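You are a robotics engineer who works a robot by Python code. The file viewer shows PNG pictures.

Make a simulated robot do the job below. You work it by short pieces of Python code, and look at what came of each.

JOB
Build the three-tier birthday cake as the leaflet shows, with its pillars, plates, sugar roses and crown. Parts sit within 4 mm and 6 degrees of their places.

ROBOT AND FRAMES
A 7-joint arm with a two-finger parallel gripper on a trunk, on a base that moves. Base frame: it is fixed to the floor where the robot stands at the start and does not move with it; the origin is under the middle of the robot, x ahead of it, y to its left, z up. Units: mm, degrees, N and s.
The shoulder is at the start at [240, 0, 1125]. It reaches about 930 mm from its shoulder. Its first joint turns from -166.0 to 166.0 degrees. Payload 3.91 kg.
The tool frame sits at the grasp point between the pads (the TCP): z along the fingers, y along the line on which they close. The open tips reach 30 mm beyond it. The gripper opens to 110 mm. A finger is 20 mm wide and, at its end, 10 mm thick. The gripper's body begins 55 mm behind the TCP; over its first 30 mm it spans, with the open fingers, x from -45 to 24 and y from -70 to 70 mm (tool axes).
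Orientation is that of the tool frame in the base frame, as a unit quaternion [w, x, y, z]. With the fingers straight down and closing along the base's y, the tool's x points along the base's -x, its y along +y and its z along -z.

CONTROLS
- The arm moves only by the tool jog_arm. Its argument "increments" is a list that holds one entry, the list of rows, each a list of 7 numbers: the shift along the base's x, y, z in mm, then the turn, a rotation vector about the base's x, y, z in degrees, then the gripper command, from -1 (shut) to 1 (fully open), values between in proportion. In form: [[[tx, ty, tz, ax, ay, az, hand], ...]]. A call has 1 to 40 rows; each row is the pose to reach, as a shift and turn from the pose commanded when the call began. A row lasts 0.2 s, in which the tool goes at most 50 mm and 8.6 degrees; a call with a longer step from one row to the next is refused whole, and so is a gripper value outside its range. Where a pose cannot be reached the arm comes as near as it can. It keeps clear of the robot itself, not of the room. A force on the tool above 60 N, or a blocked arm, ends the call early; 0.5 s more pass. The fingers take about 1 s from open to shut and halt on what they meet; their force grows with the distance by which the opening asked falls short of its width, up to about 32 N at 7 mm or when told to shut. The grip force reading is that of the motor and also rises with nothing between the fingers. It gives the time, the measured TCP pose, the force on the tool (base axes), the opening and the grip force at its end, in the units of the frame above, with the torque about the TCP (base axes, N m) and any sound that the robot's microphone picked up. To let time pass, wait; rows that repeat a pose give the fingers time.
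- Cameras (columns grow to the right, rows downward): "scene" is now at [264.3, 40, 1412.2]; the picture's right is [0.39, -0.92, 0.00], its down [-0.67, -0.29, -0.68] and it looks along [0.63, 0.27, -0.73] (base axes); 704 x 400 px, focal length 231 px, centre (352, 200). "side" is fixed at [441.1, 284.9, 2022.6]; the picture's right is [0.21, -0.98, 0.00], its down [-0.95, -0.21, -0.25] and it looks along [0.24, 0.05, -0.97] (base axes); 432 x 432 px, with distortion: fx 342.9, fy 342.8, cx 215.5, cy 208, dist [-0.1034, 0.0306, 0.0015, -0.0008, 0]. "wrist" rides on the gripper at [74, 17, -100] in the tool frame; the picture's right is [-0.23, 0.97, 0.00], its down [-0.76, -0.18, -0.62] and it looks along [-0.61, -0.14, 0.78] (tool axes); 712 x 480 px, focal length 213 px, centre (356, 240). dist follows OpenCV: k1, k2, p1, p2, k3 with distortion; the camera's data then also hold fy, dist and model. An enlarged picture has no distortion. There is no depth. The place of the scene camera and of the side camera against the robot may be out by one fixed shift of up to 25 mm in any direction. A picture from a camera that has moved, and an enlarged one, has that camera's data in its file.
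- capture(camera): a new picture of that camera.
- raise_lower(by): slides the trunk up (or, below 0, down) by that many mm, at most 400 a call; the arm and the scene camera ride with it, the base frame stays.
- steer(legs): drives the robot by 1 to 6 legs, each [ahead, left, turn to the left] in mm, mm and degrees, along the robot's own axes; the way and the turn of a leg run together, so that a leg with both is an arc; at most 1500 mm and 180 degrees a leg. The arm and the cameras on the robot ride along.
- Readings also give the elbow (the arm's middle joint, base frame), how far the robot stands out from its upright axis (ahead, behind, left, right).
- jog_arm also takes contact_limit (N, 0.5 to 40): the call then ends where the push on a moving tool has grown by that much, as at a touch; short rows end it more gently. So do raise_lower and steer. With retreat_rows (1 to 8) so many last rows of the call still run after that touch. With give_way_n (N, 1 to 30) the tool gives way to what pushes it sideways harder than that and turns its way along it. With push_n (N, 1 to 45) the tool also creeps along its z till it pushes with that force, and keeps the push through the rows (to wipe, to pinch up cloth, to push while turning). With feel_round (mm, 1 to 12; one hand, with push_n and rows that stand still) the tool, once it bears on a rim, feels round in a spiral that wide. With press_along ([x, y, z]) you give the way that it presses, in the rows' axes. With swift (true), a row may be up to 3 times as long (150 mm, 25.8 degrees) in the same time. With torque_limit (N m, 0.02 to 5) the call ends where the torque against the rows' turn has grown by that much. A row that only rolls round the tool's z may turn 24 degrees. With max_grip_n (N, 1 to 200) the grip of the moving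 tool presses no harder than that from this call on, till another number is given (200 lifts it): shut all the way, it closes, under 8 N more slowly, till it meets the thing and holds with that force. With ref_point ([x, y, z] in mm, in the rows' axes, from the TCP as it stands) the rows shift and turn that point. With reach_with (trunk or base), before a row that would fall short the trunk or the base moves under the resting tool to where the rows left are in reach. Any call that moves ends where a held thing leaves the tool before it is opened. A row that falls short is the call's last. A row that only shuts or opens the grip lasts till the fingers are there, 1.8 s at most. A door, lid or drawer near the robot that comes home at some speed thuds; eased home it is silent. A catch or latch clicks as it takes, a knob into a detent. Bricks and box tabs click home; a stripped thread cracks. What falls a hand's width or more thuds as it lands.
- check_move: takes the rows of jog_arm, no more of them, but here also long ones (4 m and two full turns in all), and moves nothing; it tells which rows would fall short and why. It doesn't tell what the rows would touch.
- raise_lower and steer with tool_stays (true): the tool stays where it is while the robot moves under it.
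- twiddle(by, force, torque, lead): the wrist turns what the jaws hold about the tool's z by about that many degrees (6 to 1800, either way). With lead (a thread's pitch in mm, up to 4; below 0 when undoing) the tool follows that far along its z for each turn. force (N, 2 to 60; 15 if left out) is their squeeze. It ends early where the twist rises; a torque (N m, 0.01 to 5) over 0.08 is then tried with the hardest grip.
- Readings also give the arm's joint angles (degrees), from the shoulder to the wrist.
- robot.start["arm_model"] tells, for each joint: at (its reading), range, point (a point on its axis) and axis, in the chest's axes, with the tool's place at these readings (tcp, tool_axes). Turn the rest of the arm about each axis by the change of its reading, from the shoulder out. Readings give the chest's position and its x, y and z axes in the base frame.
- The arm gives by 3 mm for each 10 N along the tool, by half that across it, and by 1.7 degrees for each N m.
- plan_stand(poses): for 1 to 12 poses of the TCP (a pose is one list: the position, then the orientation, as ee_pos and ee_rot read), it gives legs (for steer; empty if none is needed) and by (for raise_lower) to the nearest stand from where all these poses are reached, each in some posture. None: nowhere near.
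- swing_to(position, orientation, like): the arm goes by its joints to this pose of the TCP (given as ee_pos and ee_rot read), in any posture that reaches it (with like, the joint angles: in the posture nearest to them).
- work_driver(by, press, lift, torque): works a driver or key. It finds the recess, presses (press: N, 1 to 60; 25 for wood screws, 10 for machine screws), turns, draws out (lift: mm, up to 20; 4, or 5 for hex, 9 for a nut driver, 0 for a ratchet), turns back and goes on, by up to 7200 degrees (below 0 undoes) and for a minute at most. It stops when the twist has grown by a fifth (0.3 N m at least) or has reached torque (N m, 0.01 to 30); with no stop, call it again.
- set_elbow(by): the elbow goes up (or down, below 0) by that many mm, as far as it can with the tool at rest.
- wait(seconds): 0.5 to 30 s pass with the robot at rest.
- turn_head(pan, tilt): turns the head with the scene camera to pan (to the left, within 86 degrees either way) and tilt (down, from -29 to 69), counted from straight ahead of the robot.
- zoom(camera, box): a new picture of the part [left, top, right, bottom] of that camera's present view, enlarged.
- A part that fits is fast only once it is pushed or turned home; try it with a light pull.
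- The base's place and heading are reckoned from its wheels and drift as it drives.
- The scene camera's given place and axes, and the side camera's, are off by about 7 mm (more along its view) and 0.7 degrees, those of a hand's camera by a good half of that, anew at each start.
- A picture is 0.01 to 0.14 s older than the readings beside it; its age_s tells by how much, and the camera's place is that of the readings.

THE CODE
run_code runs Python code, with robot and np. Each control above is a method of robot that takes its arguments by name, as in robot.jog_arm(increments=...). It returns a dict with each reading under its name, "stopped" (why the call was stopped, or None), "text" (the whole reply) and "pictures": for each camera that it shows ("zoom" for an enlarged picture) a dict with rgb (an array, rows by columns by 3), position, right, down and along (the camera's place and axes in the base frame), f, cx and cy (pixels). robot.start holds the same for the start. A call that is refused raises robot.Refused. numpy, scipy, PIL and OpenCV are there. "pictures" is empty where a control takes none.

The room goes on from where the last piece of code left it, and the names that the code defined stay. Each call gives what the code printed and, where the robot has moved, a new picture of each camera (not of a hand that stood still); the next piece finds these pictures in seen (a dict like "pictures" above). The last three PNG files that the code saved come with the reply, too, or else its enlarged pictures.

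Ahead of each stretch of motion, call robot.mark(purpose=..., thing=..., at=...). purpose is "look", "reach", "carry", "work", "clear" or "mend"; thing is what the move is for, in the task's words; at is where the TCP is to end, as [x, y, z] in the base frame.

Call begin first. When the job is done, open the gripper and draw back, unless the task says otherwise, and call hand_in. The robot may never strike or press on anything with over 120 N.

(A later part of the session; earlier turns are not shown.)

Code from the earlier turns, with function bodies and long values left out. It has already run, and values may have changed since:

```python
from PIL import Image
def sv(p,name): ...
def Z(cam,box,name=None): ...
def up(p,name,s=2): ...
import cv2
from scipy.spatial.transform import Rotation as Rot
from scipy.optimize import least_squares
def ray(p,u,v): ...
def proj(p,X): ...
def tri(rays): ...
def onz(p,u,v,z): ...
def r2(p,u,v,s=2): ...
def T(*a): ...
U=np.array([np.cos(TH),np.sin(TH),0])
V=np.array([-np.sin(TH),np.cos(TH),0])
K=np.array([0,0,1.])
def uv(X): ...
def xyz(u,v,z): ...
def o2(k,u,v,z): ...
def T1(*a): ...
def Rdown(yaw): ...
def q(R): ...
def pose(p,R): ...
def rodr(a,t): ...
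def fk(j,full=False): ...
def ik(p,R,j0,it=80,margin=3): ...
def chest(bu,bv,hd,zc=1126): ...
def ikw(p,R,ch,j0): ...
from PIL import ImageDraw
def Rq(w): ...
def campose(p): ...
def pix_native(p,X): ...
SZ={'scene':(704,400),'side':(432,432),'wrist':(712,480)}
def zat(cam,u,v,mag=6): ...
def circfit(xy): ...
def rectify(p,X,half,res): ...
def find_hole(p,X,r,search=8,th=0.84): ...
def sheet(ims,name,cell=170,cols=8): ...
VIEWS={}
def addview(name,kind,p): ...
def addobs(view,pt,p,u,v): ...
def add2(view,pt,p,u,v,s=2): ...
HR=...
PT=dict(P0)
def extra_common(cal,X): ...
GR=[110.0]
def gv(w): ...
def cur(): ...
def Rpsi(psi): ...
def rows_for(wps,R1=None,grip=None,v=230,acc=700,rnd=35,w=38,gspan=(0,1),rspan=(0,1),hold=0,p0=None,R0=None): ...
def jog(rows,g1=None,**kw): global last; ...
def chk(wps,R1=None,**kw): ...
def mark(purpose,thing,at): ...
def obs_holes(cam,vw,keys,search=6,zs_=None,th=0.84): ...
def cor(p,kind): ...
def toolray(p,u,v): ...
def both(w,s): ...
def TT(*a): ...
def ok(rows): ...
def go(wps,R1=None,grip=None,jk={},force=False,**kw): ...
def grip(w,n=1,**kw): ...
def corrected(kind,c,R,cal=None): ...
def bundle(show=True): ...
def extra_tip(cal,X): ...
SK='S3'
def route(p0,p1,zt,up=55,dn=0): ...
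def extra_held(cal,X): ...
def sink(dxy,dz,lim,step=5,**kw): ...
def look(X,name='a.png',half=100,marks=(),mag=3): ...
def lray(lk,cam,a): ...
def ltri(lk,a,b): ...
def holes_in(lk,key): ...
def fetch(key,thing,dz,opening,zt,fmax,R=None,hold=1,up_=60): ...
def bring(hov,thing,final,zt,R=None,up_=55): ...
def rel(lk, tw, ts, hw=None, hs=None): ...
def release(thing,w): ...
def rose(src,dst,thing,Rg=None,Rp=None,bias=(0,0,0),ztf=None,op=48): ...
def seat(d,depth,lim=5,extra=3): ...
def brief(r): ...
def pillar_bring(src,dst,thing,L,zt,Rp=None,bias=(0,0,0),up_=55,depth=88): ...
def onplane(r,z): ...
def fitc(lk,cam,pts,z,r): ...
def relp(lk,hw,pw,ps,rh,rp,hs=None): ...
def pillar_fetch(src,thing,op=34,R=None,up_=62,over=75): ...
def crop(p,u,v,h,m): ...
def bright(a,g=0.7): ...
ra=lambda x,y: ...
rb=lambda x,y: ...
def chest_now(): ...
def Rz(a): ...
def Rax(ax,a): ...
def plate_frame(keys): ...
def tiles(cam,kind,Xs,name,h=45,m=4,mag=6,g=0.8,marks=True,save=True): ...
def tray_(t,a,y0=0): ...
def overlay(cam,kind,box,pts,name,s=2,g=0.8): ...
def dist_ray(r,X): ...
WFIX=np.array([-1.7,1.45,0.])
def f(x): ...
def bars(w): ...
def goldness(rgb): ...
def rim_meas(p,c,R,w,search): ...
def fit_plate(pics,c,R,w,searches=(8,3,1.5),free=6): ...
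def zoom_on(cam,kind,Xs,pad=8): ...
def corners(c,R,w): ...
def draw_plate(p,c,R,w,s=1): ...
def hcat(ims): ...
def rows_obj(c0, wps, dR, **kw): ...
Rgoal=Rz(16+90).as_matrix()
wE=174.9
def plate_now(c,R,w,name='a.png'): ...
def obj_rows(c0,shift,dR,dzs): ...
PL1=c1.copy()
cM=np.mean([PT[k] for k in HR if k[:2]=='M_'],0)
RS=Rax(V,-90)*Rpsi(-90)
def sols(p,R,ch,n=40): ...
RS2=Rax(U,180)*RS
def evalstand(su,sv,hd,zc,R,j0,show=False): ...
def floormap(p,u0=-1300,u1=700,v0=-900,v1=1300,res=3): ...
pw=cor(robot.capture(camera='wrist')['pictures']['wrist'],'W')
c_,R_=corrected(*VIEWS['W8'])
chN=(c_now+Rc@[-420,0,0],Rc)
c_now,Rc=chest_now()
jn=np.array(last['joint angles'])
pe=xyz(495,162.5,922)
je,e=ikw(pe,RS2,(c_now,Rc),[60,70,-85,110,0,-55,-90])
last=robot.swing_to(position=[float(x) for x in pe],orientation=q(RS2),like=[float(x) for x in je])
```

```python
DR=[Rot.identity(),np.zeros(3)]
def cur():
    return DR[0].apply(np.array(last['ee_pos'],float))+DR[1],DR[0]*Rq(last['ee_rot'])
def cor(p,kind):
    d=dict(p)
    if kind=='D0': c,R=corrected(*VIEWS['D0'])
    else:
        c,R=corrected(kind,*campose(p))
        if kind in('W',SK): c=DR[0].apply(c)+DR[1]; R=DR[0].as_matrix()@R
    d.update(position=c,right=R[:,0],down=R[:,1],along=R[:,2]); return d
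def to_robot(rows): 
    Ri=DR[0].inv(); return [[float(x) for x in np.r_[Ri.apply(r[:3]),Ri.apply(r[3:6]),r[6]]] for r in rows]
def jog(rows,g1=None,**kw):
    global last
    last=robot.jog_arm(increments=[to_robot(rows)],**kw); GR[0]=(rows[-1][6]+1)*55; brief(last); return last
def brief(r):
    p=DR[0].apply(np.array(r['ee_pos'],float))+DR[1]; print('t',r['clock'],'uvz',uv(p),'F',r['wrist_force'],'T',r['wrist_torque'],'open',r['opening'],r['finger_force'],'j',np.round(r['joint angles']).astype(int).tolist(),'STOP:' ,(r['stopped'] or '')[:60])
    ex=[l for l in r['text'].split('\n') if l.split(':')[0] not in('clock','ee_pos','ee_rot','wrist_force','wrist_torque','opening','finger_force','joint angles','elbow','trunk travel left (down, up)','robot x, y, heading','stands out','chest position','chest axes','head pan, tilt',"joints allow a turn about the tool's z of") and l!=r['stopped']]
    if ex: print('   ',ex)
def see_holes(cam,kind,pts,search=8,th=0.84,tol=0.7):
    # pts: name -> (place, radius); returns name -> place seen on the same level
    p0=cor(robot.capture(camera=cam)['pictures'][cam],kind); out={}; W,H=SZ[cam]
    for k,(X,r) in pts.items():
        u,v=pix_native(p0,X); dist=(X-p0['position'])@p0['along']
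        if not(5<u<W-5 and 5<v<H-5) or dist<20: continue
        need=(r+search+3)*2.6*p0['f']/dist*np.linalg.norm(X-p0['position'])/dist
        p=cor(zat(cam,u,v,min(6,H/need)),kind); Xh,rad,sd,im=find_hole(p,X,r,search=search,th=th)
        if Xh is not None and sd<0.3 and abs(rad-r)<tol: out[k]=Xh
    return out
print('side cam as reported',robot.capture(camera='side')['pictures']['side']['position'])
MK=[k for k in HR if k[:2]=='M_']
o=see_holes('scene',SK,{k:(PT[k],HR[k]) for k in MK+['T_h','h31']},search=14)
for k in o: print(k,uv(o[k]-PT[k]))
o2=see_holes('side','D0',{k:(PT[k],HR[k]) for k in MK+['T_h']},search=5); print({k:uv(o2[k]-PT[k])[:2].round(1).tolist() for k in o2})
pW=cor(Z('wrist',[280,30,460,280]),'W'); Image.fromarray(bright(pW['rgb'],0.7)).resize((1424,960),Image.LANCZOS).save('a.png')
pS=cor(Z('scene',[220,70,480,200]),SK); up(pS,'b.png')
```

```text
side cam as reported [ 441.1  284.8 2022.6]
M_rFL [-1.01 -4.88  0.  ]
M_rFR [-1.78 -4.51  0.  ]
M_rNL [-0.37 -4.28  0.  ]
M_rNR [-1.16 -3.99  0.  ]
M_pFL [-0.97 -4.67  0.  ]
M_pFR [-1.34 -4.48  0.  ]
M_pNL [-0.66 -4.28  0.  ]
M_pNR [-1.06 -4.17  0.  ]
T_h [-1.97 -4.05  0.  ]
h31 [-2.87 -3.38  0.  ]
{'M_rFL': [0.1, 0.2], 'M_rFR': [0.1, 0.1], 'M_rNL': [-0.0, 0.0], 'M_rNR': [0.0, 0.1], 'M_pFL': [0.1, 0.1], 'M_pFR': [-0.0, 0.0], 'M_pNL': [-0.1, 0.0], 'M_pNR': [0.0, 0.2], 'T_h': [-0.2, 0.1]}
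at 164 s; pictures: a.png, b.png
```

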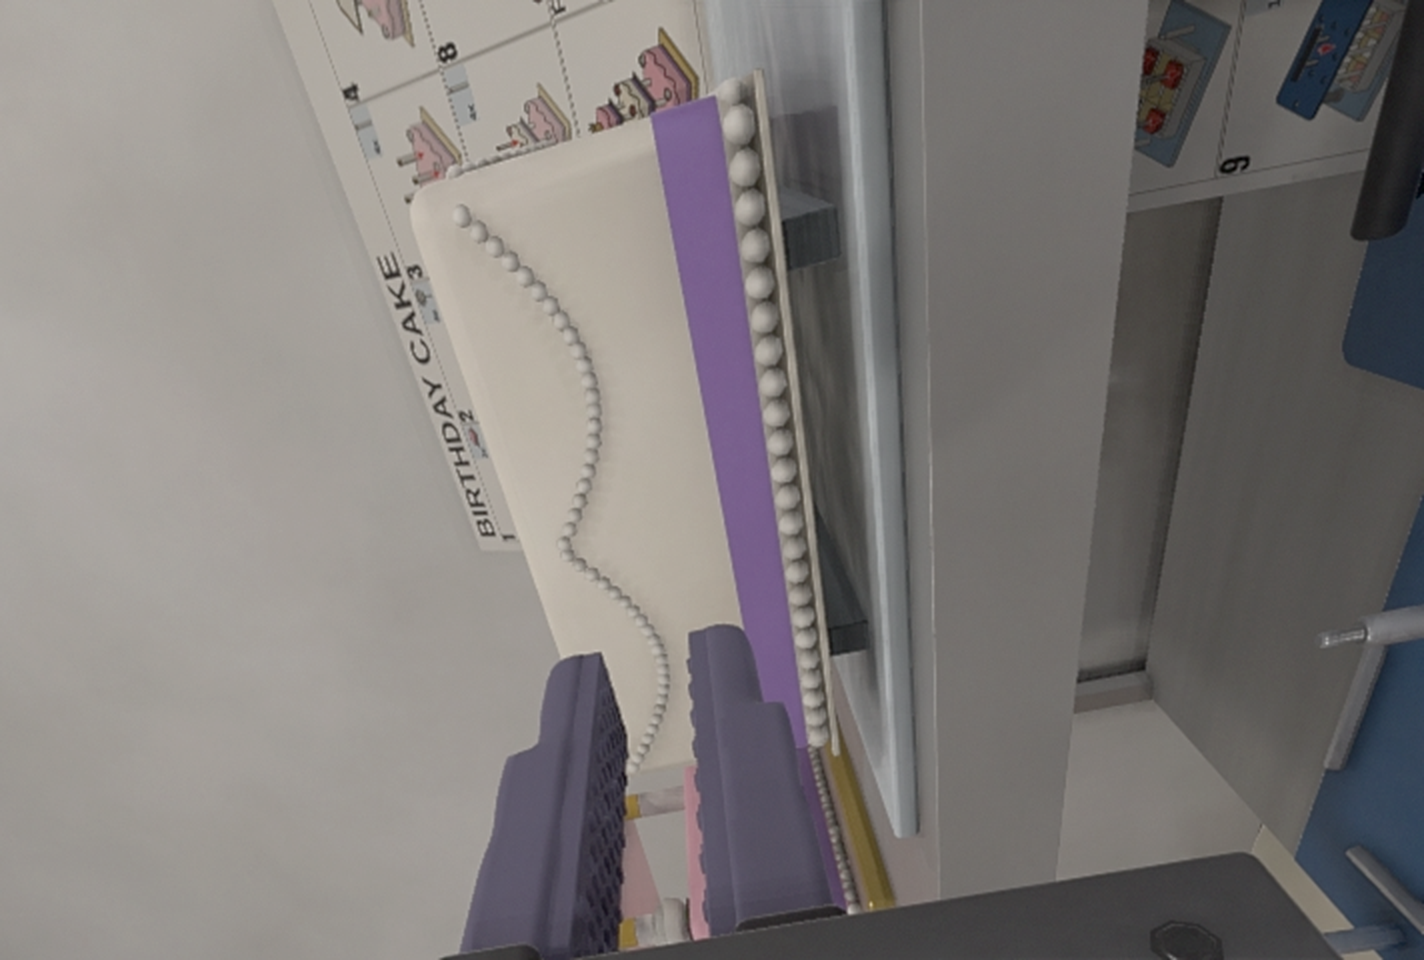

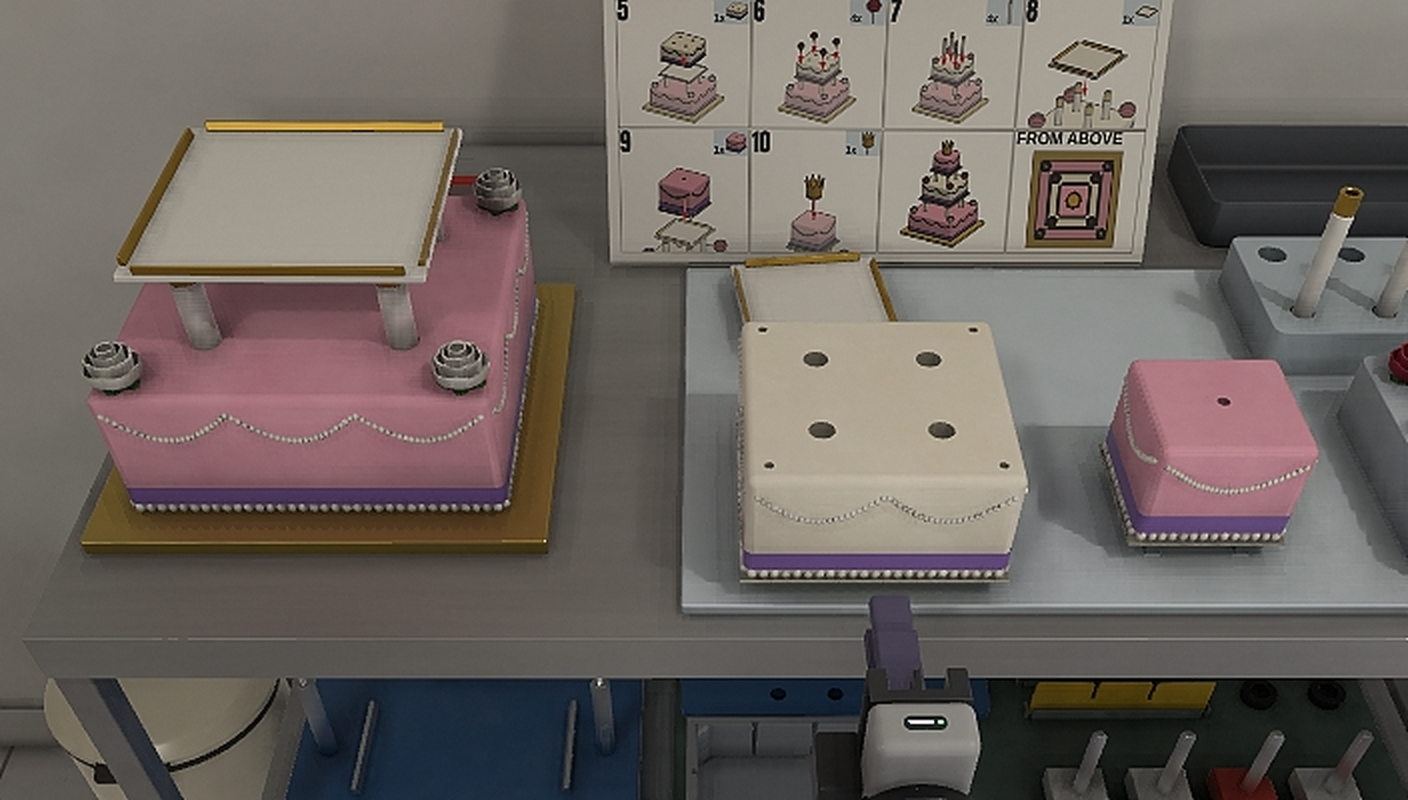

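```python
def fit_drift(o,ref):
    A=np.array([o[k][:2] for k in o]); B=np.array([ref[k][:2] for k in o]); a,b=A.mean(0),B.mean(0); A0,B0=A-a,B-b
    ang=np.arctan2((A0[:,0]*B0[:,1]-A0[:,1]*B0[:,0]).sum(),(A0*B0).sum()); R=Rot.from_rotvec([0,0,ang]); t=np.r_[b,0]-R.apply(np.r_[a,0])
    print('drift step deg',round(np.degrees(ang),2),'res',np.abs(R.apply(np.c_[A,np.zeros(len(A))])[:,:2]+t[:2]-B).max().round(2))
    DR[:]=[R*DR[0],R.apply(DR[1])+t]
fit_drift(o,PT)
p_t,R_t=cur(); print('tcp',uv(p_t),'axes',uv(R_t.apply([0,0,1])),uv(R_t.apply([0,1,0])),np.degrees((R_t*RS2.inv()).as_rotvec()))
def wz(box=None,at=None,mag=6):
    p=cor(Z('wrist',box) if box else zat('wrist',*at,mag),'W'); p['position']=p['position']+cur()[1].apply(WFIX); return p
pW=wz([280,30,460,280])
def onu(r,u): o_,d=r; return o_+d*(u-o_@U)/(d@U)
for nm,a,u_ in [('card top R',(753,71),592.4),('card bot R',(763,70),592.4),('card top L',(832,754),592.4),('card bot L',(839,754),592.4),('card bot mid',(808,420),592.4),('tray front top',(884,420),589.5),('tray front bot',(902,420),589.1),('counter edge',(930,420),569),('tier top',(487,450),601),('tier top',(430,280),601)]:
    print(nm,uv(onu(r2(pW,*a),u_)))
for a in [(838,205),(839,257),(867,620),(868,650)]: print('rail foot',uv(onplane(r2(pW,*a),864)))
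pz=wz(at=(385,140)); Image.fromarray(bright(pz['rgb'],0.7)).save('a.png')
```

```text
drift step deg 0.3 res 0.66
tcp [495.01 166.53 921.8 ] axes [1.   0.01 0.  ] [ 0. -0. -1.] [-0.19 -0.26  0.39]
card top R [592.4   83.34 884.1 ]
card bot R [592.4   83.62 882.29]
card top L [592.4  240.59 884.52]
card bot L [592.4  241.07 882.47]
card bot mid [592.4  145.16 881.  ]
tray front top [589.5  148.24 864.58]
tray front bot [589.1  149.04 860.7 ]
counter edge [569.   144.24 859.57]
tier top [601.   136.65 957.09]
tier top [601.   100.75 956.71]
rail foot [632.81 110.29 864.  ]
rail foot [637.06 121.29 864.  ]
rail foot [636.64 222.65 864.  ]
rail foot [639.25 235.3  864.  ]
at 164 s; pictures: a.png
```

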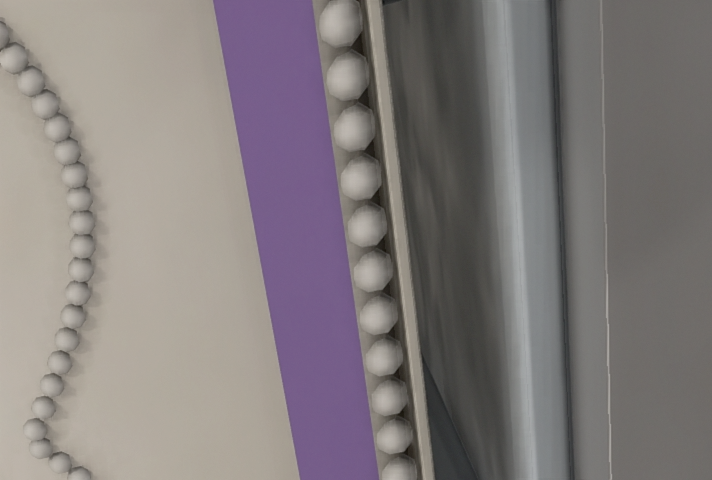

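```python
def ok(rows):
    t=robot.check_move(increments=[to_robot(rows)])['text']
    good='fall short' not in t
    if not good: print('CHECK:',t)
    return good
go([xyz(556,162,921.5)],RS2,84,v=70,acc=200,gspan=(0,0.55),hold=2)
p_t,R_t=cur(); print(np.degrees((R_t*RS2.inv()).as_rotvec()))
pW=wz([330,30,520,270]); Image.fromarray(bright(pW['rgb'],0.7)).resize((1424,960),Image.LANCZOS).save('a.png')
pz=wz(at=(425,170)); Image.fromarray(bright(pz['rgb'],0.7)).save('b.png')
```

```text
t 165.9 uvz [555.87 160.95 921.2 ] F [0.7, 0.6, -0.6] T [0.0, 0.01, -0.05] open 84.3 0.0 j [74, 62, -113, 129, -34, -44, -2] STOP: 
    ['mean force: [0.25, 0.08, 0.11]']
[ 0.16  0.49 -0.19]
at 166 s; pictures: scene, wrist, side, a.png, b.png
```

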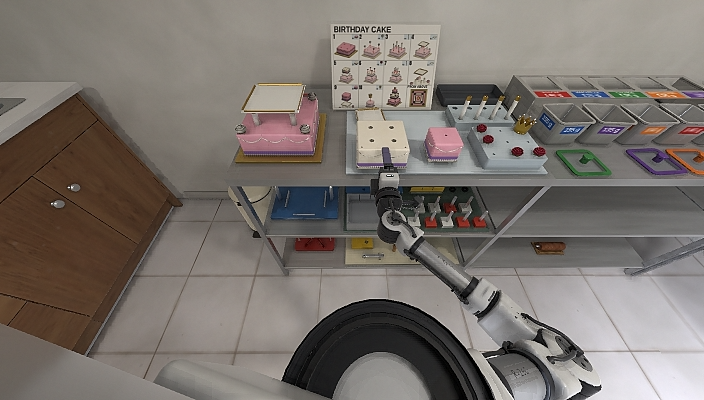

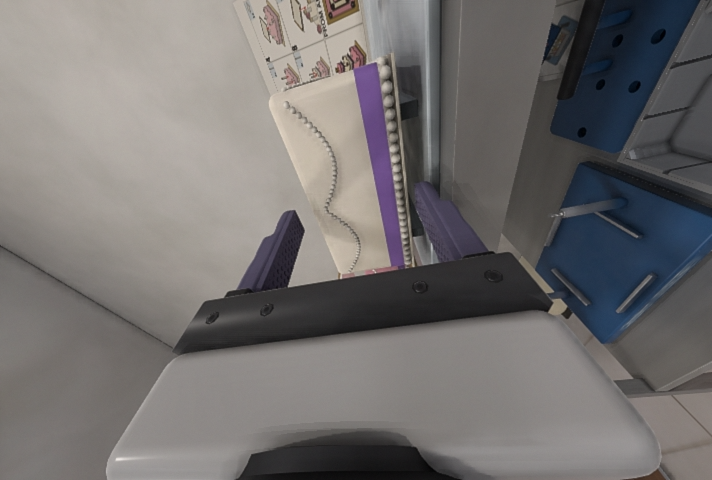

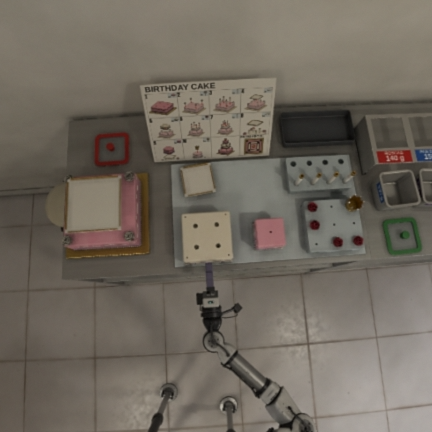

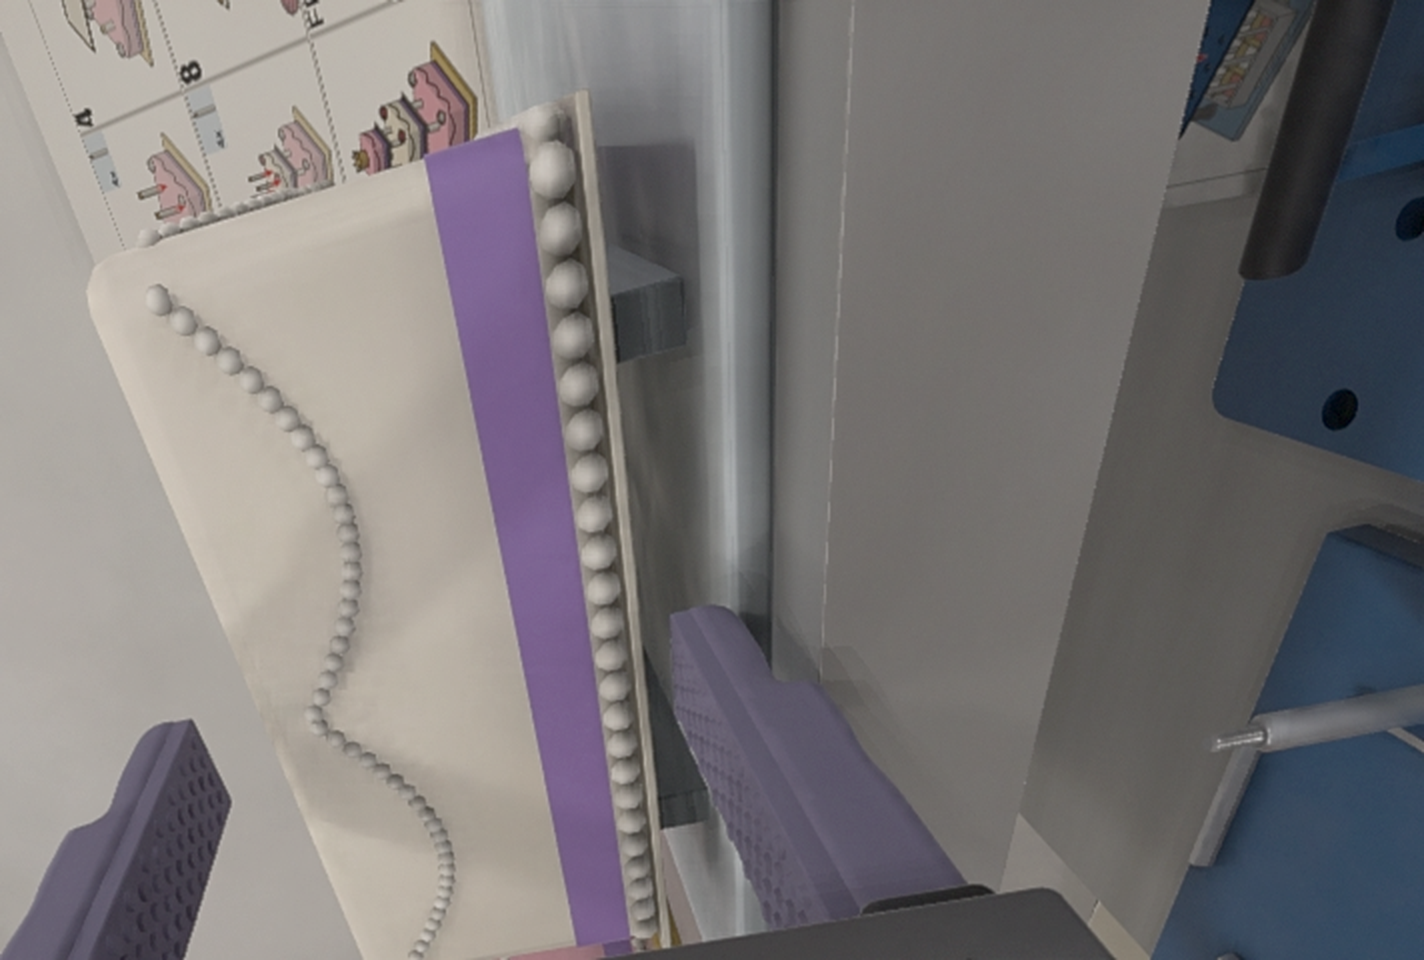

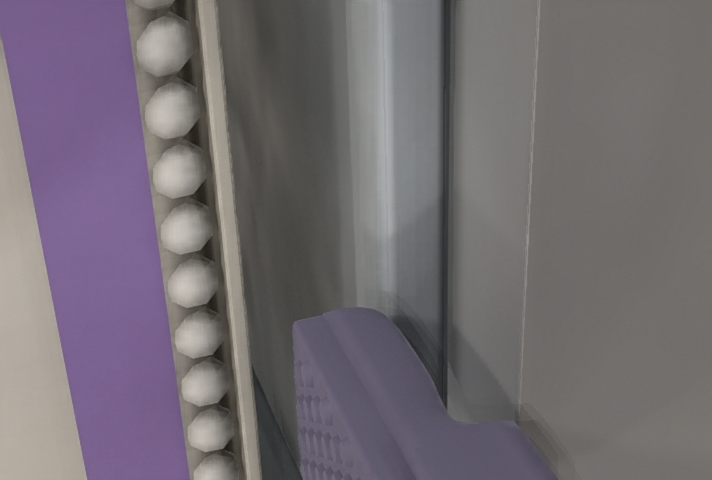

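```python
a,b=r2(pW,589,90),None
print('card R',uv(onu(a,595.5)),'bot',uv(onu(ray(pz,246,320),595.5)),'tray',uv(onu(ray(pz,388,280),592.5)),'top',uv(onu(r2(pW,240,660),602)))
p_t,R_t=cur(); t=xyz(589.5,161.8,922.2); d=t-p_t; rv=np.degrees((RS2*R_t.inv()).as_rotvec())*0.7
lat=d-U*(d@U)
rows=[[float(x) for x in np.r_[lat+U*(d@U)*s,rv,gv(84)]] for s in np.linspace(0.14,1,7)]
r=jog(rows,contact_limit=4)
if not r['stopped']:
    pz=wz(at=(420,190),mag=4); Image.fromarray(bright(pz['rgb'],0.7)).save('b.png')
    grip(0,max_grip_n=200)
    pW=wz([250,30,520,280]); Image.fromarray(bright(pW['rgb'],0.7)).save('a.png')
```

```text
card R [595.5   82.08 880.43] bot [595.5  153.64 880.41] tray [592.5  151.18 864.78] top [602.   148.1  954.41]
t 168.1 uvz [586.26 163.73 923.2 ] F [-0.5, -0.7, -0.3] T [-0.01, 0.04, 0.04] open 84.6 0.1 j [69, 61, -109, 124, -32, -44, -2] STOP: stopped in row 7: the force on the tool changed by as much a
at 168 s; pictures: scene, wrist, side
```

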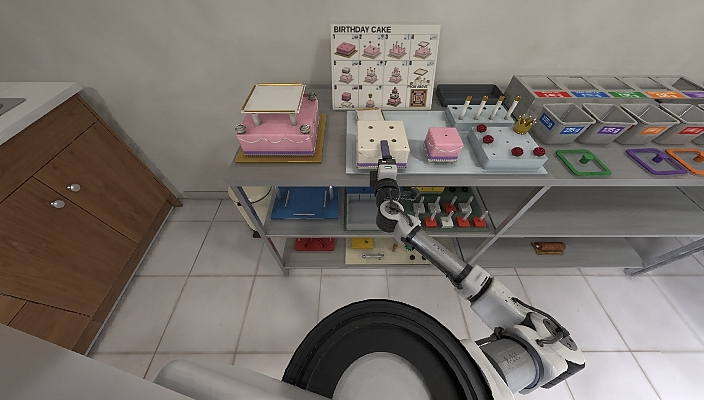

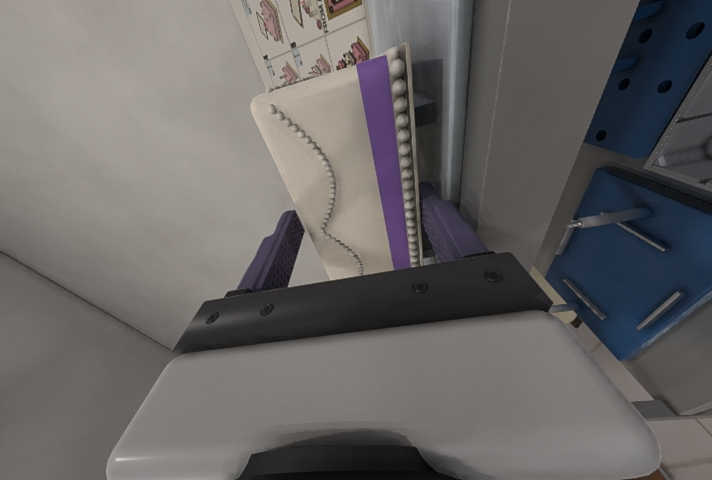

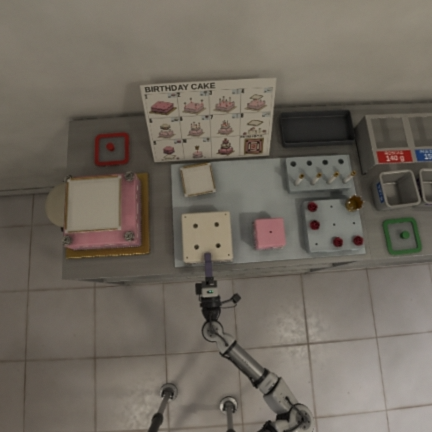

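```python
pz=wz(at=(435,205),mag=5); a1=bright(pz['rgb'],0.65); pz2=wz(at=(300,215),mag=5); Image.fromarray(hcat([a1,bright(pz2['rgb'],0.65)])).save('a.png')
pd=cor(zat('side',207,255,6),'D0'); Image.fromarray(bright(pd['rgb'],0.7)).resize((864,864),Image.LANCZOS).save('b.png')
o2=see_holes('side','D0',{k:(PT[k],HR[k]) for k in MK},search=5); print({k:uv(o2[k]-PT[k])[:2].round(1).tolist() for k in o2})
```

```text
{'M_rFL': [0.3, 0.2], 'M_rFR': [0.2, 0.1], 'M_rNL': [0.1, 0.1], 'M_rNR': [0.2, 0.2], 'M_pFL': [0.2, 0.1], 'M_pFR': [0.1, 0.1], 'M_pNL': [0.1, 0.1], 'M_pNR': [0.2, 0.2]}
at 168 s; pictures: a.png, b.png
```

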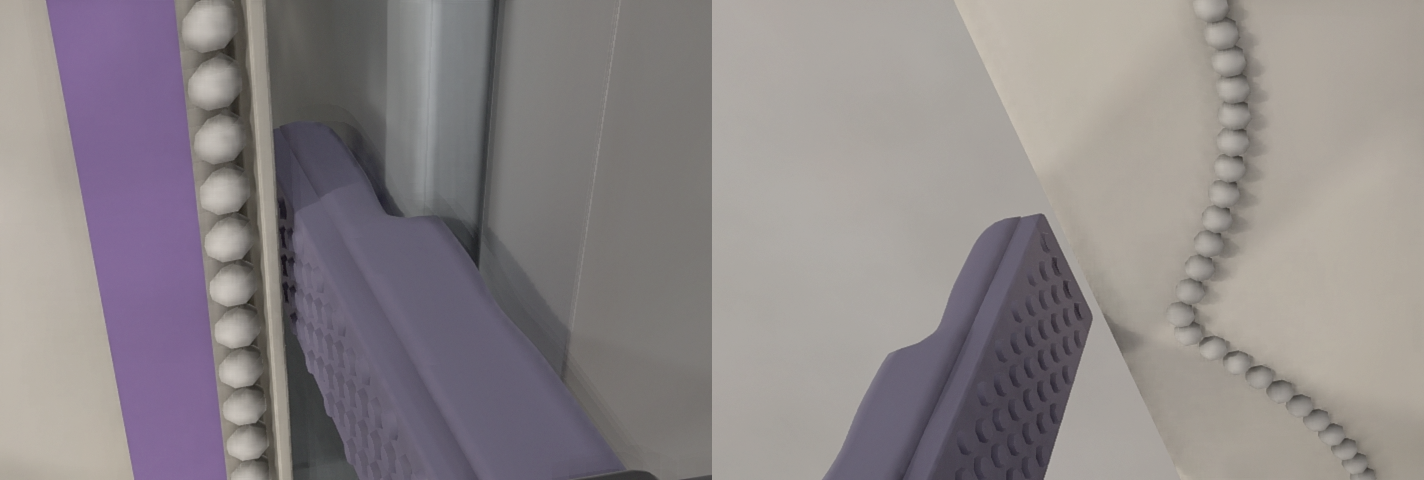

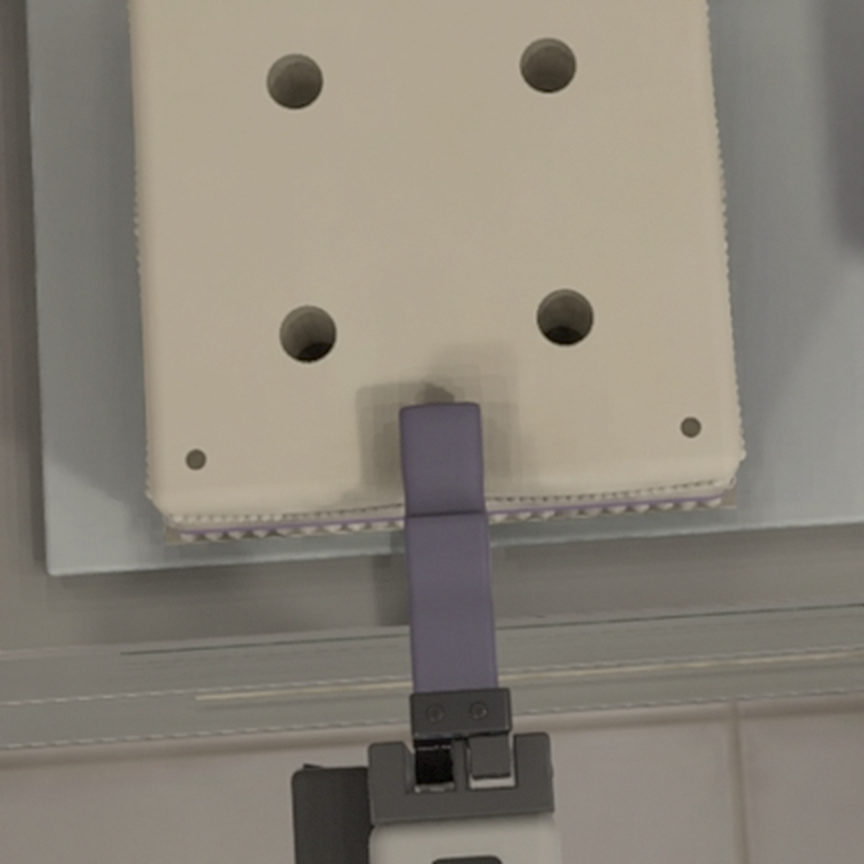

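```python
grip(0,max_grip_n=200)
mark('carry','middle tier',xyz(665,507,1057))
go([cur()[0]+[0,0,20]],None,v=35,acc=120,hold=3)
def tier_pose(c,R,search=6):
    # c: centre of the top face; holes seen by side and scene
    loc={k:PT[k]-cM for k in MK}; pts={k:(c+R.apply(loc[k]),HR[k]) for k in MK}; rays=[]
    for cam,kind in [('side','D0'),('scene',SK)]:
        o=see_holes(cam,kind,pts,search=search); pos=cor(robot.capture(camera=cam)['pictures'][cam],kind)['position']
        rays+=[(k,pos,(o[k]-pos)/np.linalg.norm(o[k]-pos)) for k in o]
    def f(x): R2=Rot.from_rotvec(x[3:]/100)*R; return np.concatenate([dist_ray((p,d),c+x[:3]+R2.apply(loc[k])) for k,p,d in rays])
    s=least_squares(f,np.zeros(6),loss='soft_l1',f_scale=0.3); c=c+s.x[:3]; R=Rot.from_rotvec(s.x[3:]/100)*R; rv=np.degrees(R.as_rotvec())
    print(len(rays),'rays, res',np.abs(s.fun).max().round(2),'top centre',uv(c),'rot about u,v,z',uv(rv)); return c,R
cT,RT=tier_pose(cM+[0,0,19],Rot.identity(),search=9)
pW=wz([250,30,520,280]); Image.fromarray(bright(pW['rgb'],0.7)).save('a.png')
```

```text
t 169.7 uvz [587.73 161.96 922.7 ] F [-0.2, 0.8, -1.0] T [-0.13, 0.41, -0.01] open 74.8 32.3 j [69, 62, -109, 124, -31, -44, -3] STOP: 
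    ['mean force: [-0.51, -0.25, -0.46]']
t 171.4 uvz [585.91 162.48 941.6 ] F [1.2, 0.2, -10.3] T [-0.23, 0.85, 0.02] open 74.8 32.0 j [69, 64, -107, 126, -28, -45, -4] STOP: 
    ['mean force: [0.1, -0.18, -10.18]']
16 rays, res 0.37 top centre [673.56 161.73 977.54] rot about u,v,z [0.04 0.88 0.01]
at 171 s; pictures: scene, wrist, side, a.png
```

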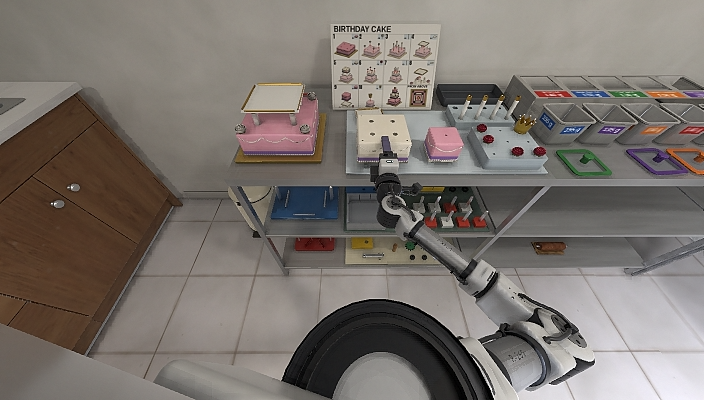

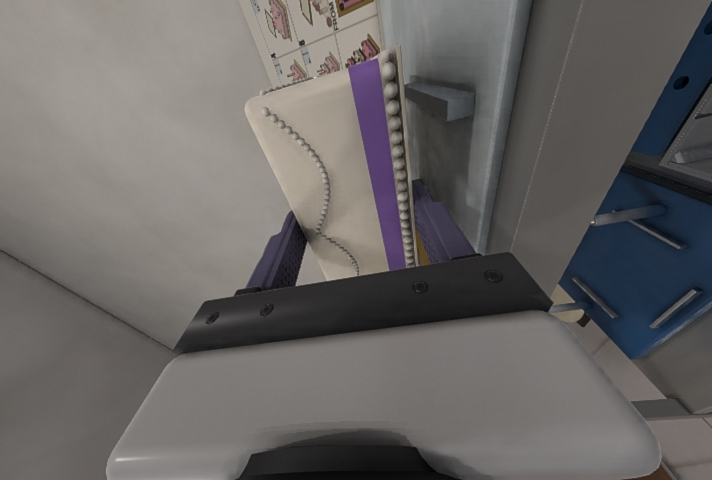

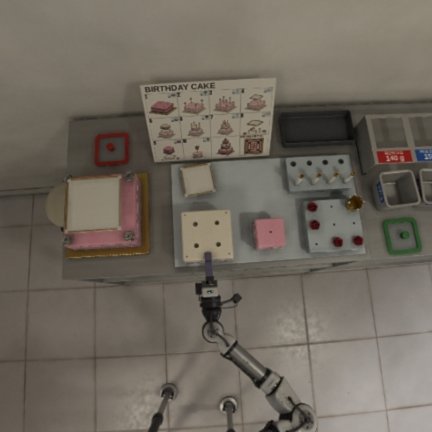

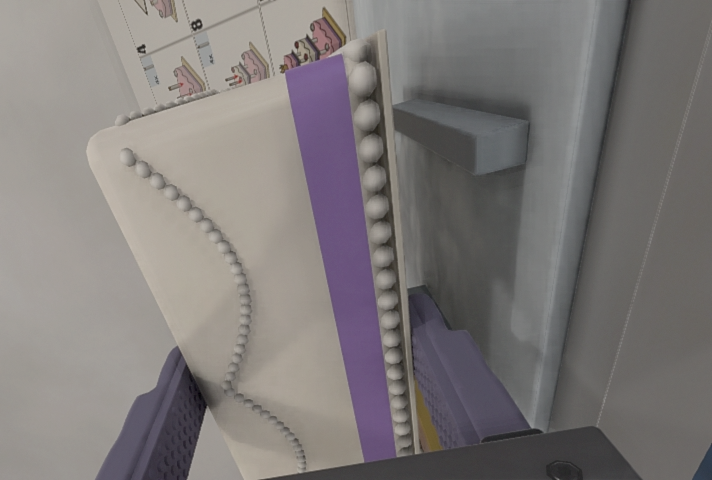

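```python
Rg=Rax(V,2.8); bot=xyz(749.5,507.1,1014.15+80*np.sin(np.radians(2.8)))
cGoal=bot+Rg.apply([0,0,75.8]); print(uv(cGoal))
rows=rows_obj(cT,[xyz(678,170,1115),xyz(750,507,1128),cGoal+[0,0,10]],Rg*RT.inv(),v=120,acc=160,rnd=[80,22],rspan=(0.3,0.9),hold=2)
print(len(rows))
if ok(rows):
    jog(rows); cT,RT=tier_pose(cGoal+[0,0,10],Rg,search=9); print('to goal',uv(cGoal-cT))
    pW=wz([250,30,560,280]); Image.fromarray(bright(pW['rgb'],0.7)).save('a.png')
    pS=cor(Z('scene',[215,45,345,165]),SK); up(pS,'b.png')
```

```text
[ 753.2   507.1  1093.77]
26
t 176.8 uvz [ 665.48  506.48 1071.2 ] F [-0.2, 0.9, -10.6] T [-0.26, 0.87, 0.02] open 74.8 31.8 j [4, 80, -87, 104, -7, -83, -6] STOP: 
    ['mean force: [0.27, -0.35, -10.19]']
12 rays, res 0.68 top centre [ 753.76  508.87 1104.21] rot about u,v,z [-0.25  2.51  0.38]
to goal [ -0.56  -1.77 -10.45]
at 177 s; pictures: scene, wrist, side, a.png, b.png
```

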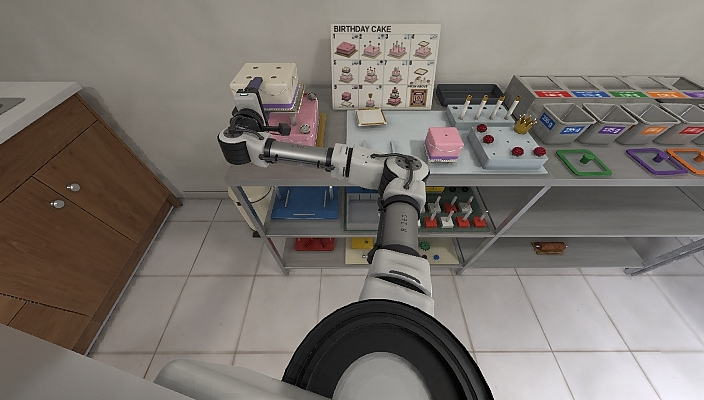

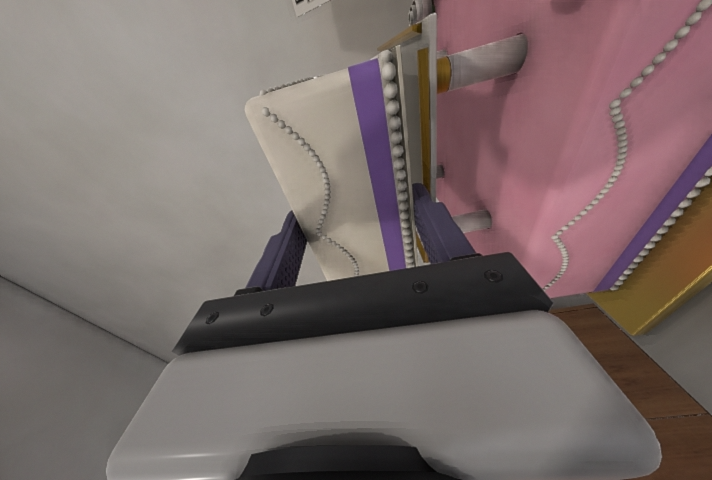

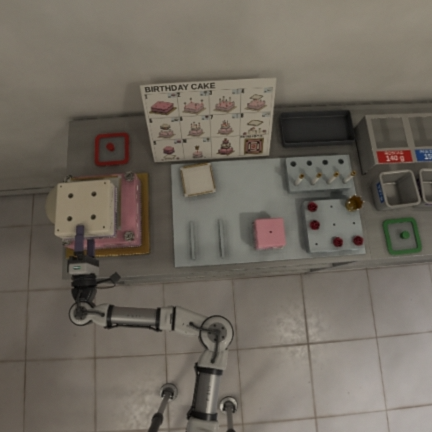

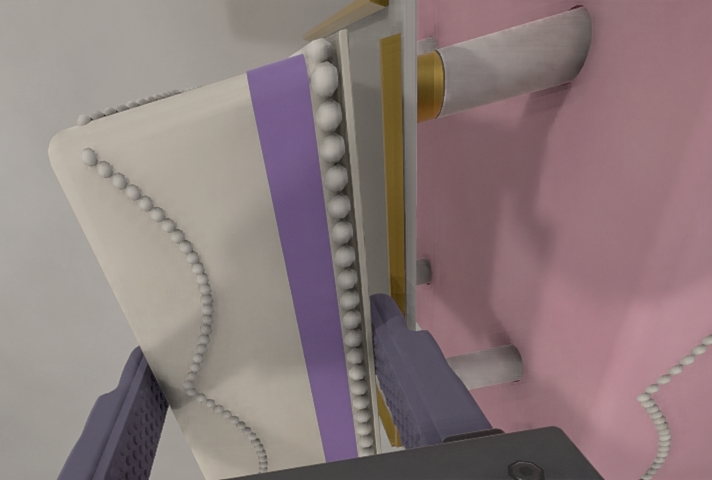

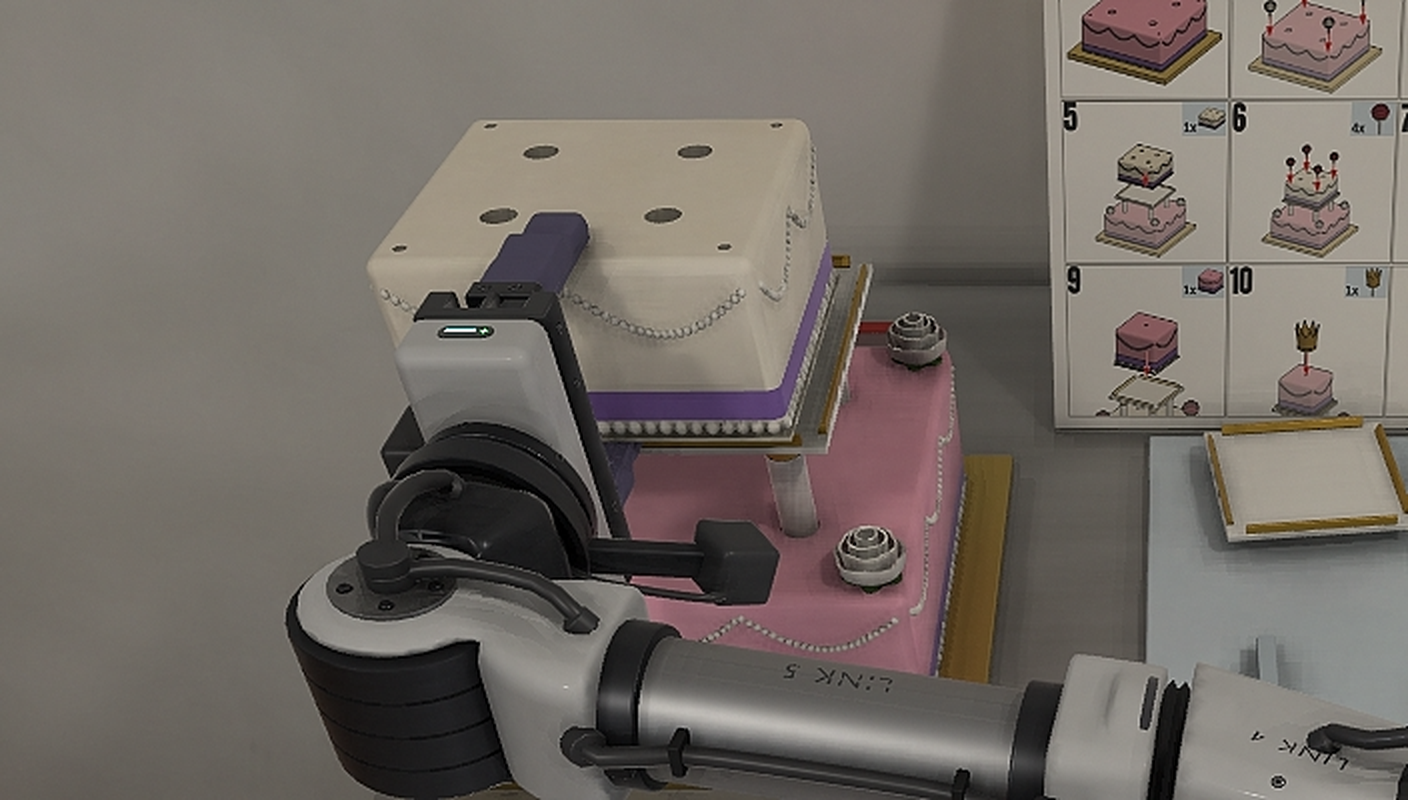

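```python
pz=wz(at=(410,50),mag=6); Image.fromarray(bright(pz['rgb'],0.7)).save('c.png')
print('card corner',uv(onu(ray(pW,347,31),670.4)),'rim end',uv(onu(ray(pW,383,39),699)),uv(onu(ray(pW,401,33),699.5)))
pS=zoom_on('scene',SK,corners(PL1,Rgoal,wE)); M=rim_meas(pS,PL1,Rgoal,wE,4)
Bs=bars(wE); res={}
for k,t,q0,n,sc in M:
    Q=(Bs[k][0]+(Bs[k][1]-Bs[k][0])*t)@Rgoal.T+PL1; s=(proj(pS,Q)-q0)@n; res.setdefault(k,[]).append((s.max()+s.min())/2/sc)
print({k:(len(v),round(float(np.median(v)),2)) for k,v in res.items()})
```

```text
card corner [ 670.4   430.29 1033.77] rim end [ 699.    433.34 1019.16] [ 699.5   433.23 1014.45]
{2: (24, -0.0), 3: (1, 0.37)}
at 177 s; pictures: c.png
```

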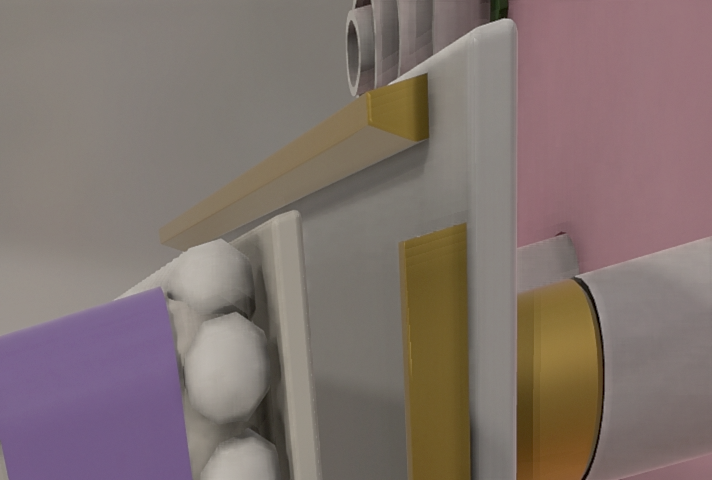

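```python
a=uv(onu(ray(pz,298,213),670.4)); b=uv(onu(ray(pz,428,139),707.5)); c_=uv(onu(ray(pz,478,24),696.9)); print('card corner',a,'rim inner foot',b,'plate corner',c_,'clearance right',a[1]-b[1])
dR=Rot.from_rotvec((Rg*RT.inv()).as_rotvec()*0.9); sh=np.r_[(cGoal-cT)[:2],0]-U*0.8; print(uv(sh))
if 3.0<a[1]-b[1]<6.0:
    jog(obj_rows(cT,sh,dR,[1,3,5,5,5]))
    cT,RT=tier_pose(cT+sh-5*K,Rg,search=6); print('to goal',uv(cGoal-cT))
```

```text
card corner [ 670.4   430.12 1033.75] rim inner foot [ 707.5   427.18 1015.16] plate corner [ 696.9   422.11 1014.17] clearance right 2.9334666172905486
[-1.36 -1.77  0.  ]
at 177 s; pictures: none, as the robot has not moved
```

```python
sh=xyz(-1.3,-1.4,0)
jog(obj_rows(cT,sh,dR,[1,3,5,6,6,6]))
cT,RT=tier_pose(cT+sh-6*K,Rg,search=6); print('to goal',uv(cGoal-cT))
pz=wz(at=(410,50),mag=6); pz2=wz(at=(425,205),mag=6); Image.fromarray(hcat([bright(pz['rgb'],0.7),bright(pz2['rgb'],0.7)])).save('c.png')
```

```text
t 178.7 uvz [ 663.31  507.61 1066.4 ] F [0.6, 0.4, -10.7] T [-0.25, 0.8, 0.05] open 74.8 31.8 j [4, 79, -87, 104, -8, -84, -5] STOP: 
    ['mean force: [-0.31, 0.14, -10.42]']
12 rays, res 0.77 top centre [ 751.3   507.31 1098.19] rot about u,v,z [-0.02  2.83 -0.12]
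to goal [ 1.9  -0.21 -4.42]
at 179 s; pictures: scene, wrist, side, c.png
```

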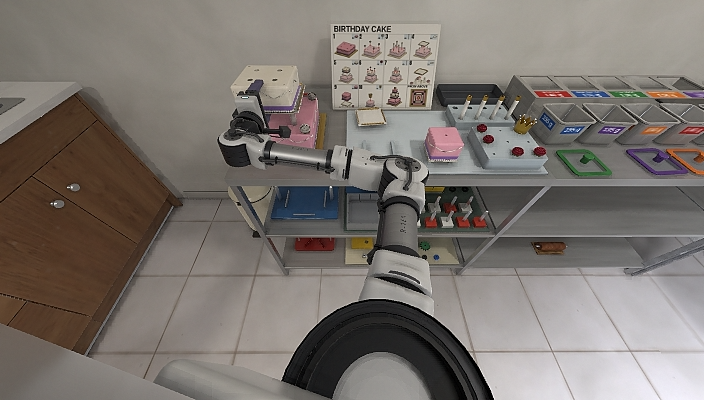

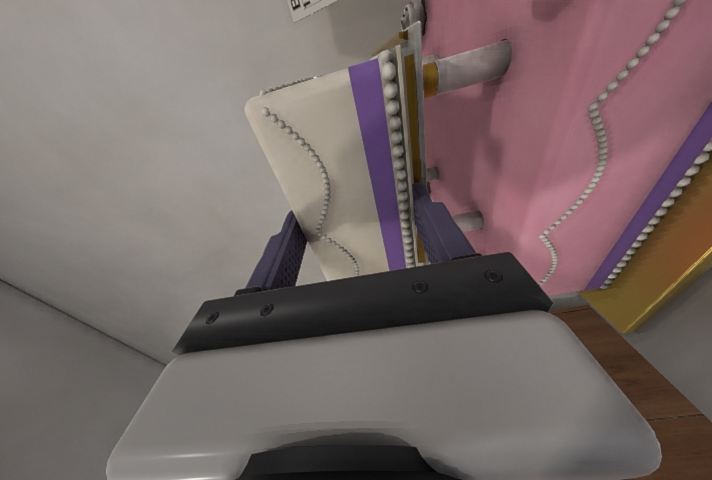

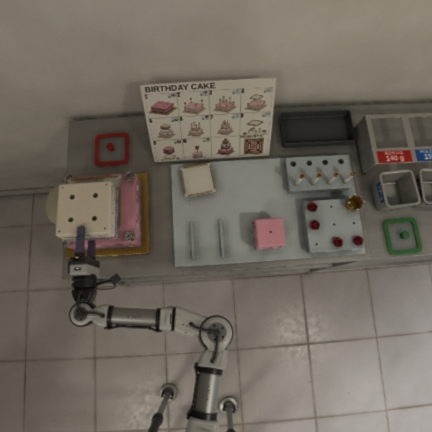

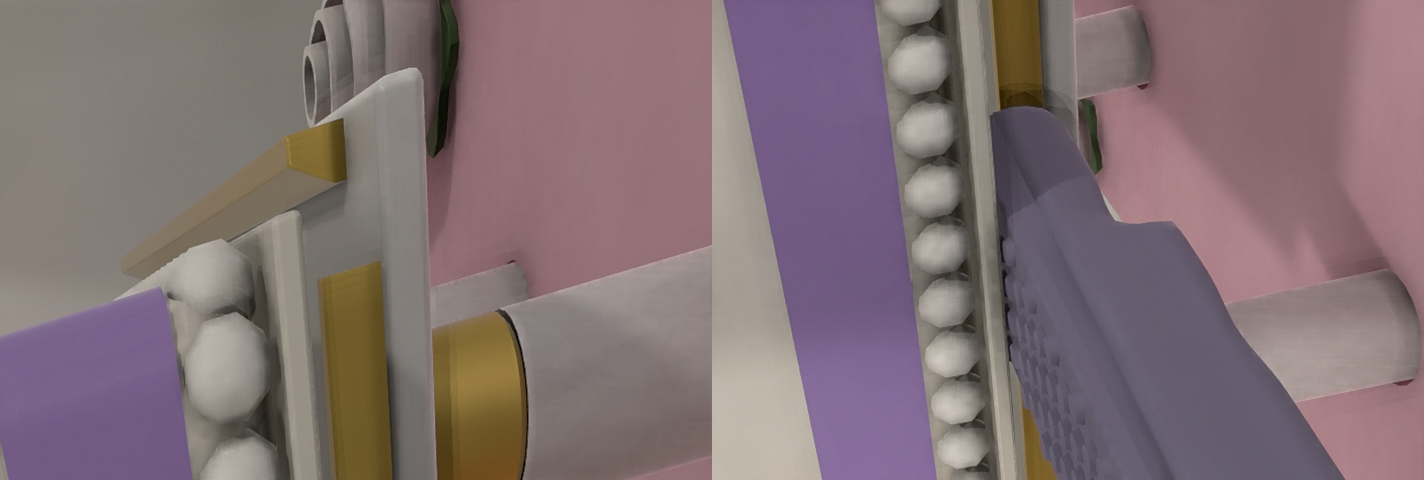

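```python
r=jog([[0,0,-z,0,0,0,-1] for z in [1.3,2.6,3.9,5,6,7,7,7,7]],contact_limit=12)
cT,RT=tier_pose(cT-5*K,Rg,search=6); print('to goal',uv(cGoal-cT))
```

```text
t 180.7 uvz [ 662.86  506.38 1061.  ] F [0.3, 0.2, -8.7] T [-0.15, 0.6, 0.0] open 74.8 31.8 j [4, 78, -88, 104, -8, -84, -5] STOP: 
    ['mean force: [-0.02, -0.48, -8.73]']
13 rays, res 0.68 top centre [ 751.11  507.24 1092.82] rot about u,v,z [ 0.02  2.56 -0.09]
to goal [ 2.09 -0.14  0.94]
at 181 s; pictures: scene, wrist, side, 585_zoom.png, 586_zoom.png, 587_zoom.png
```

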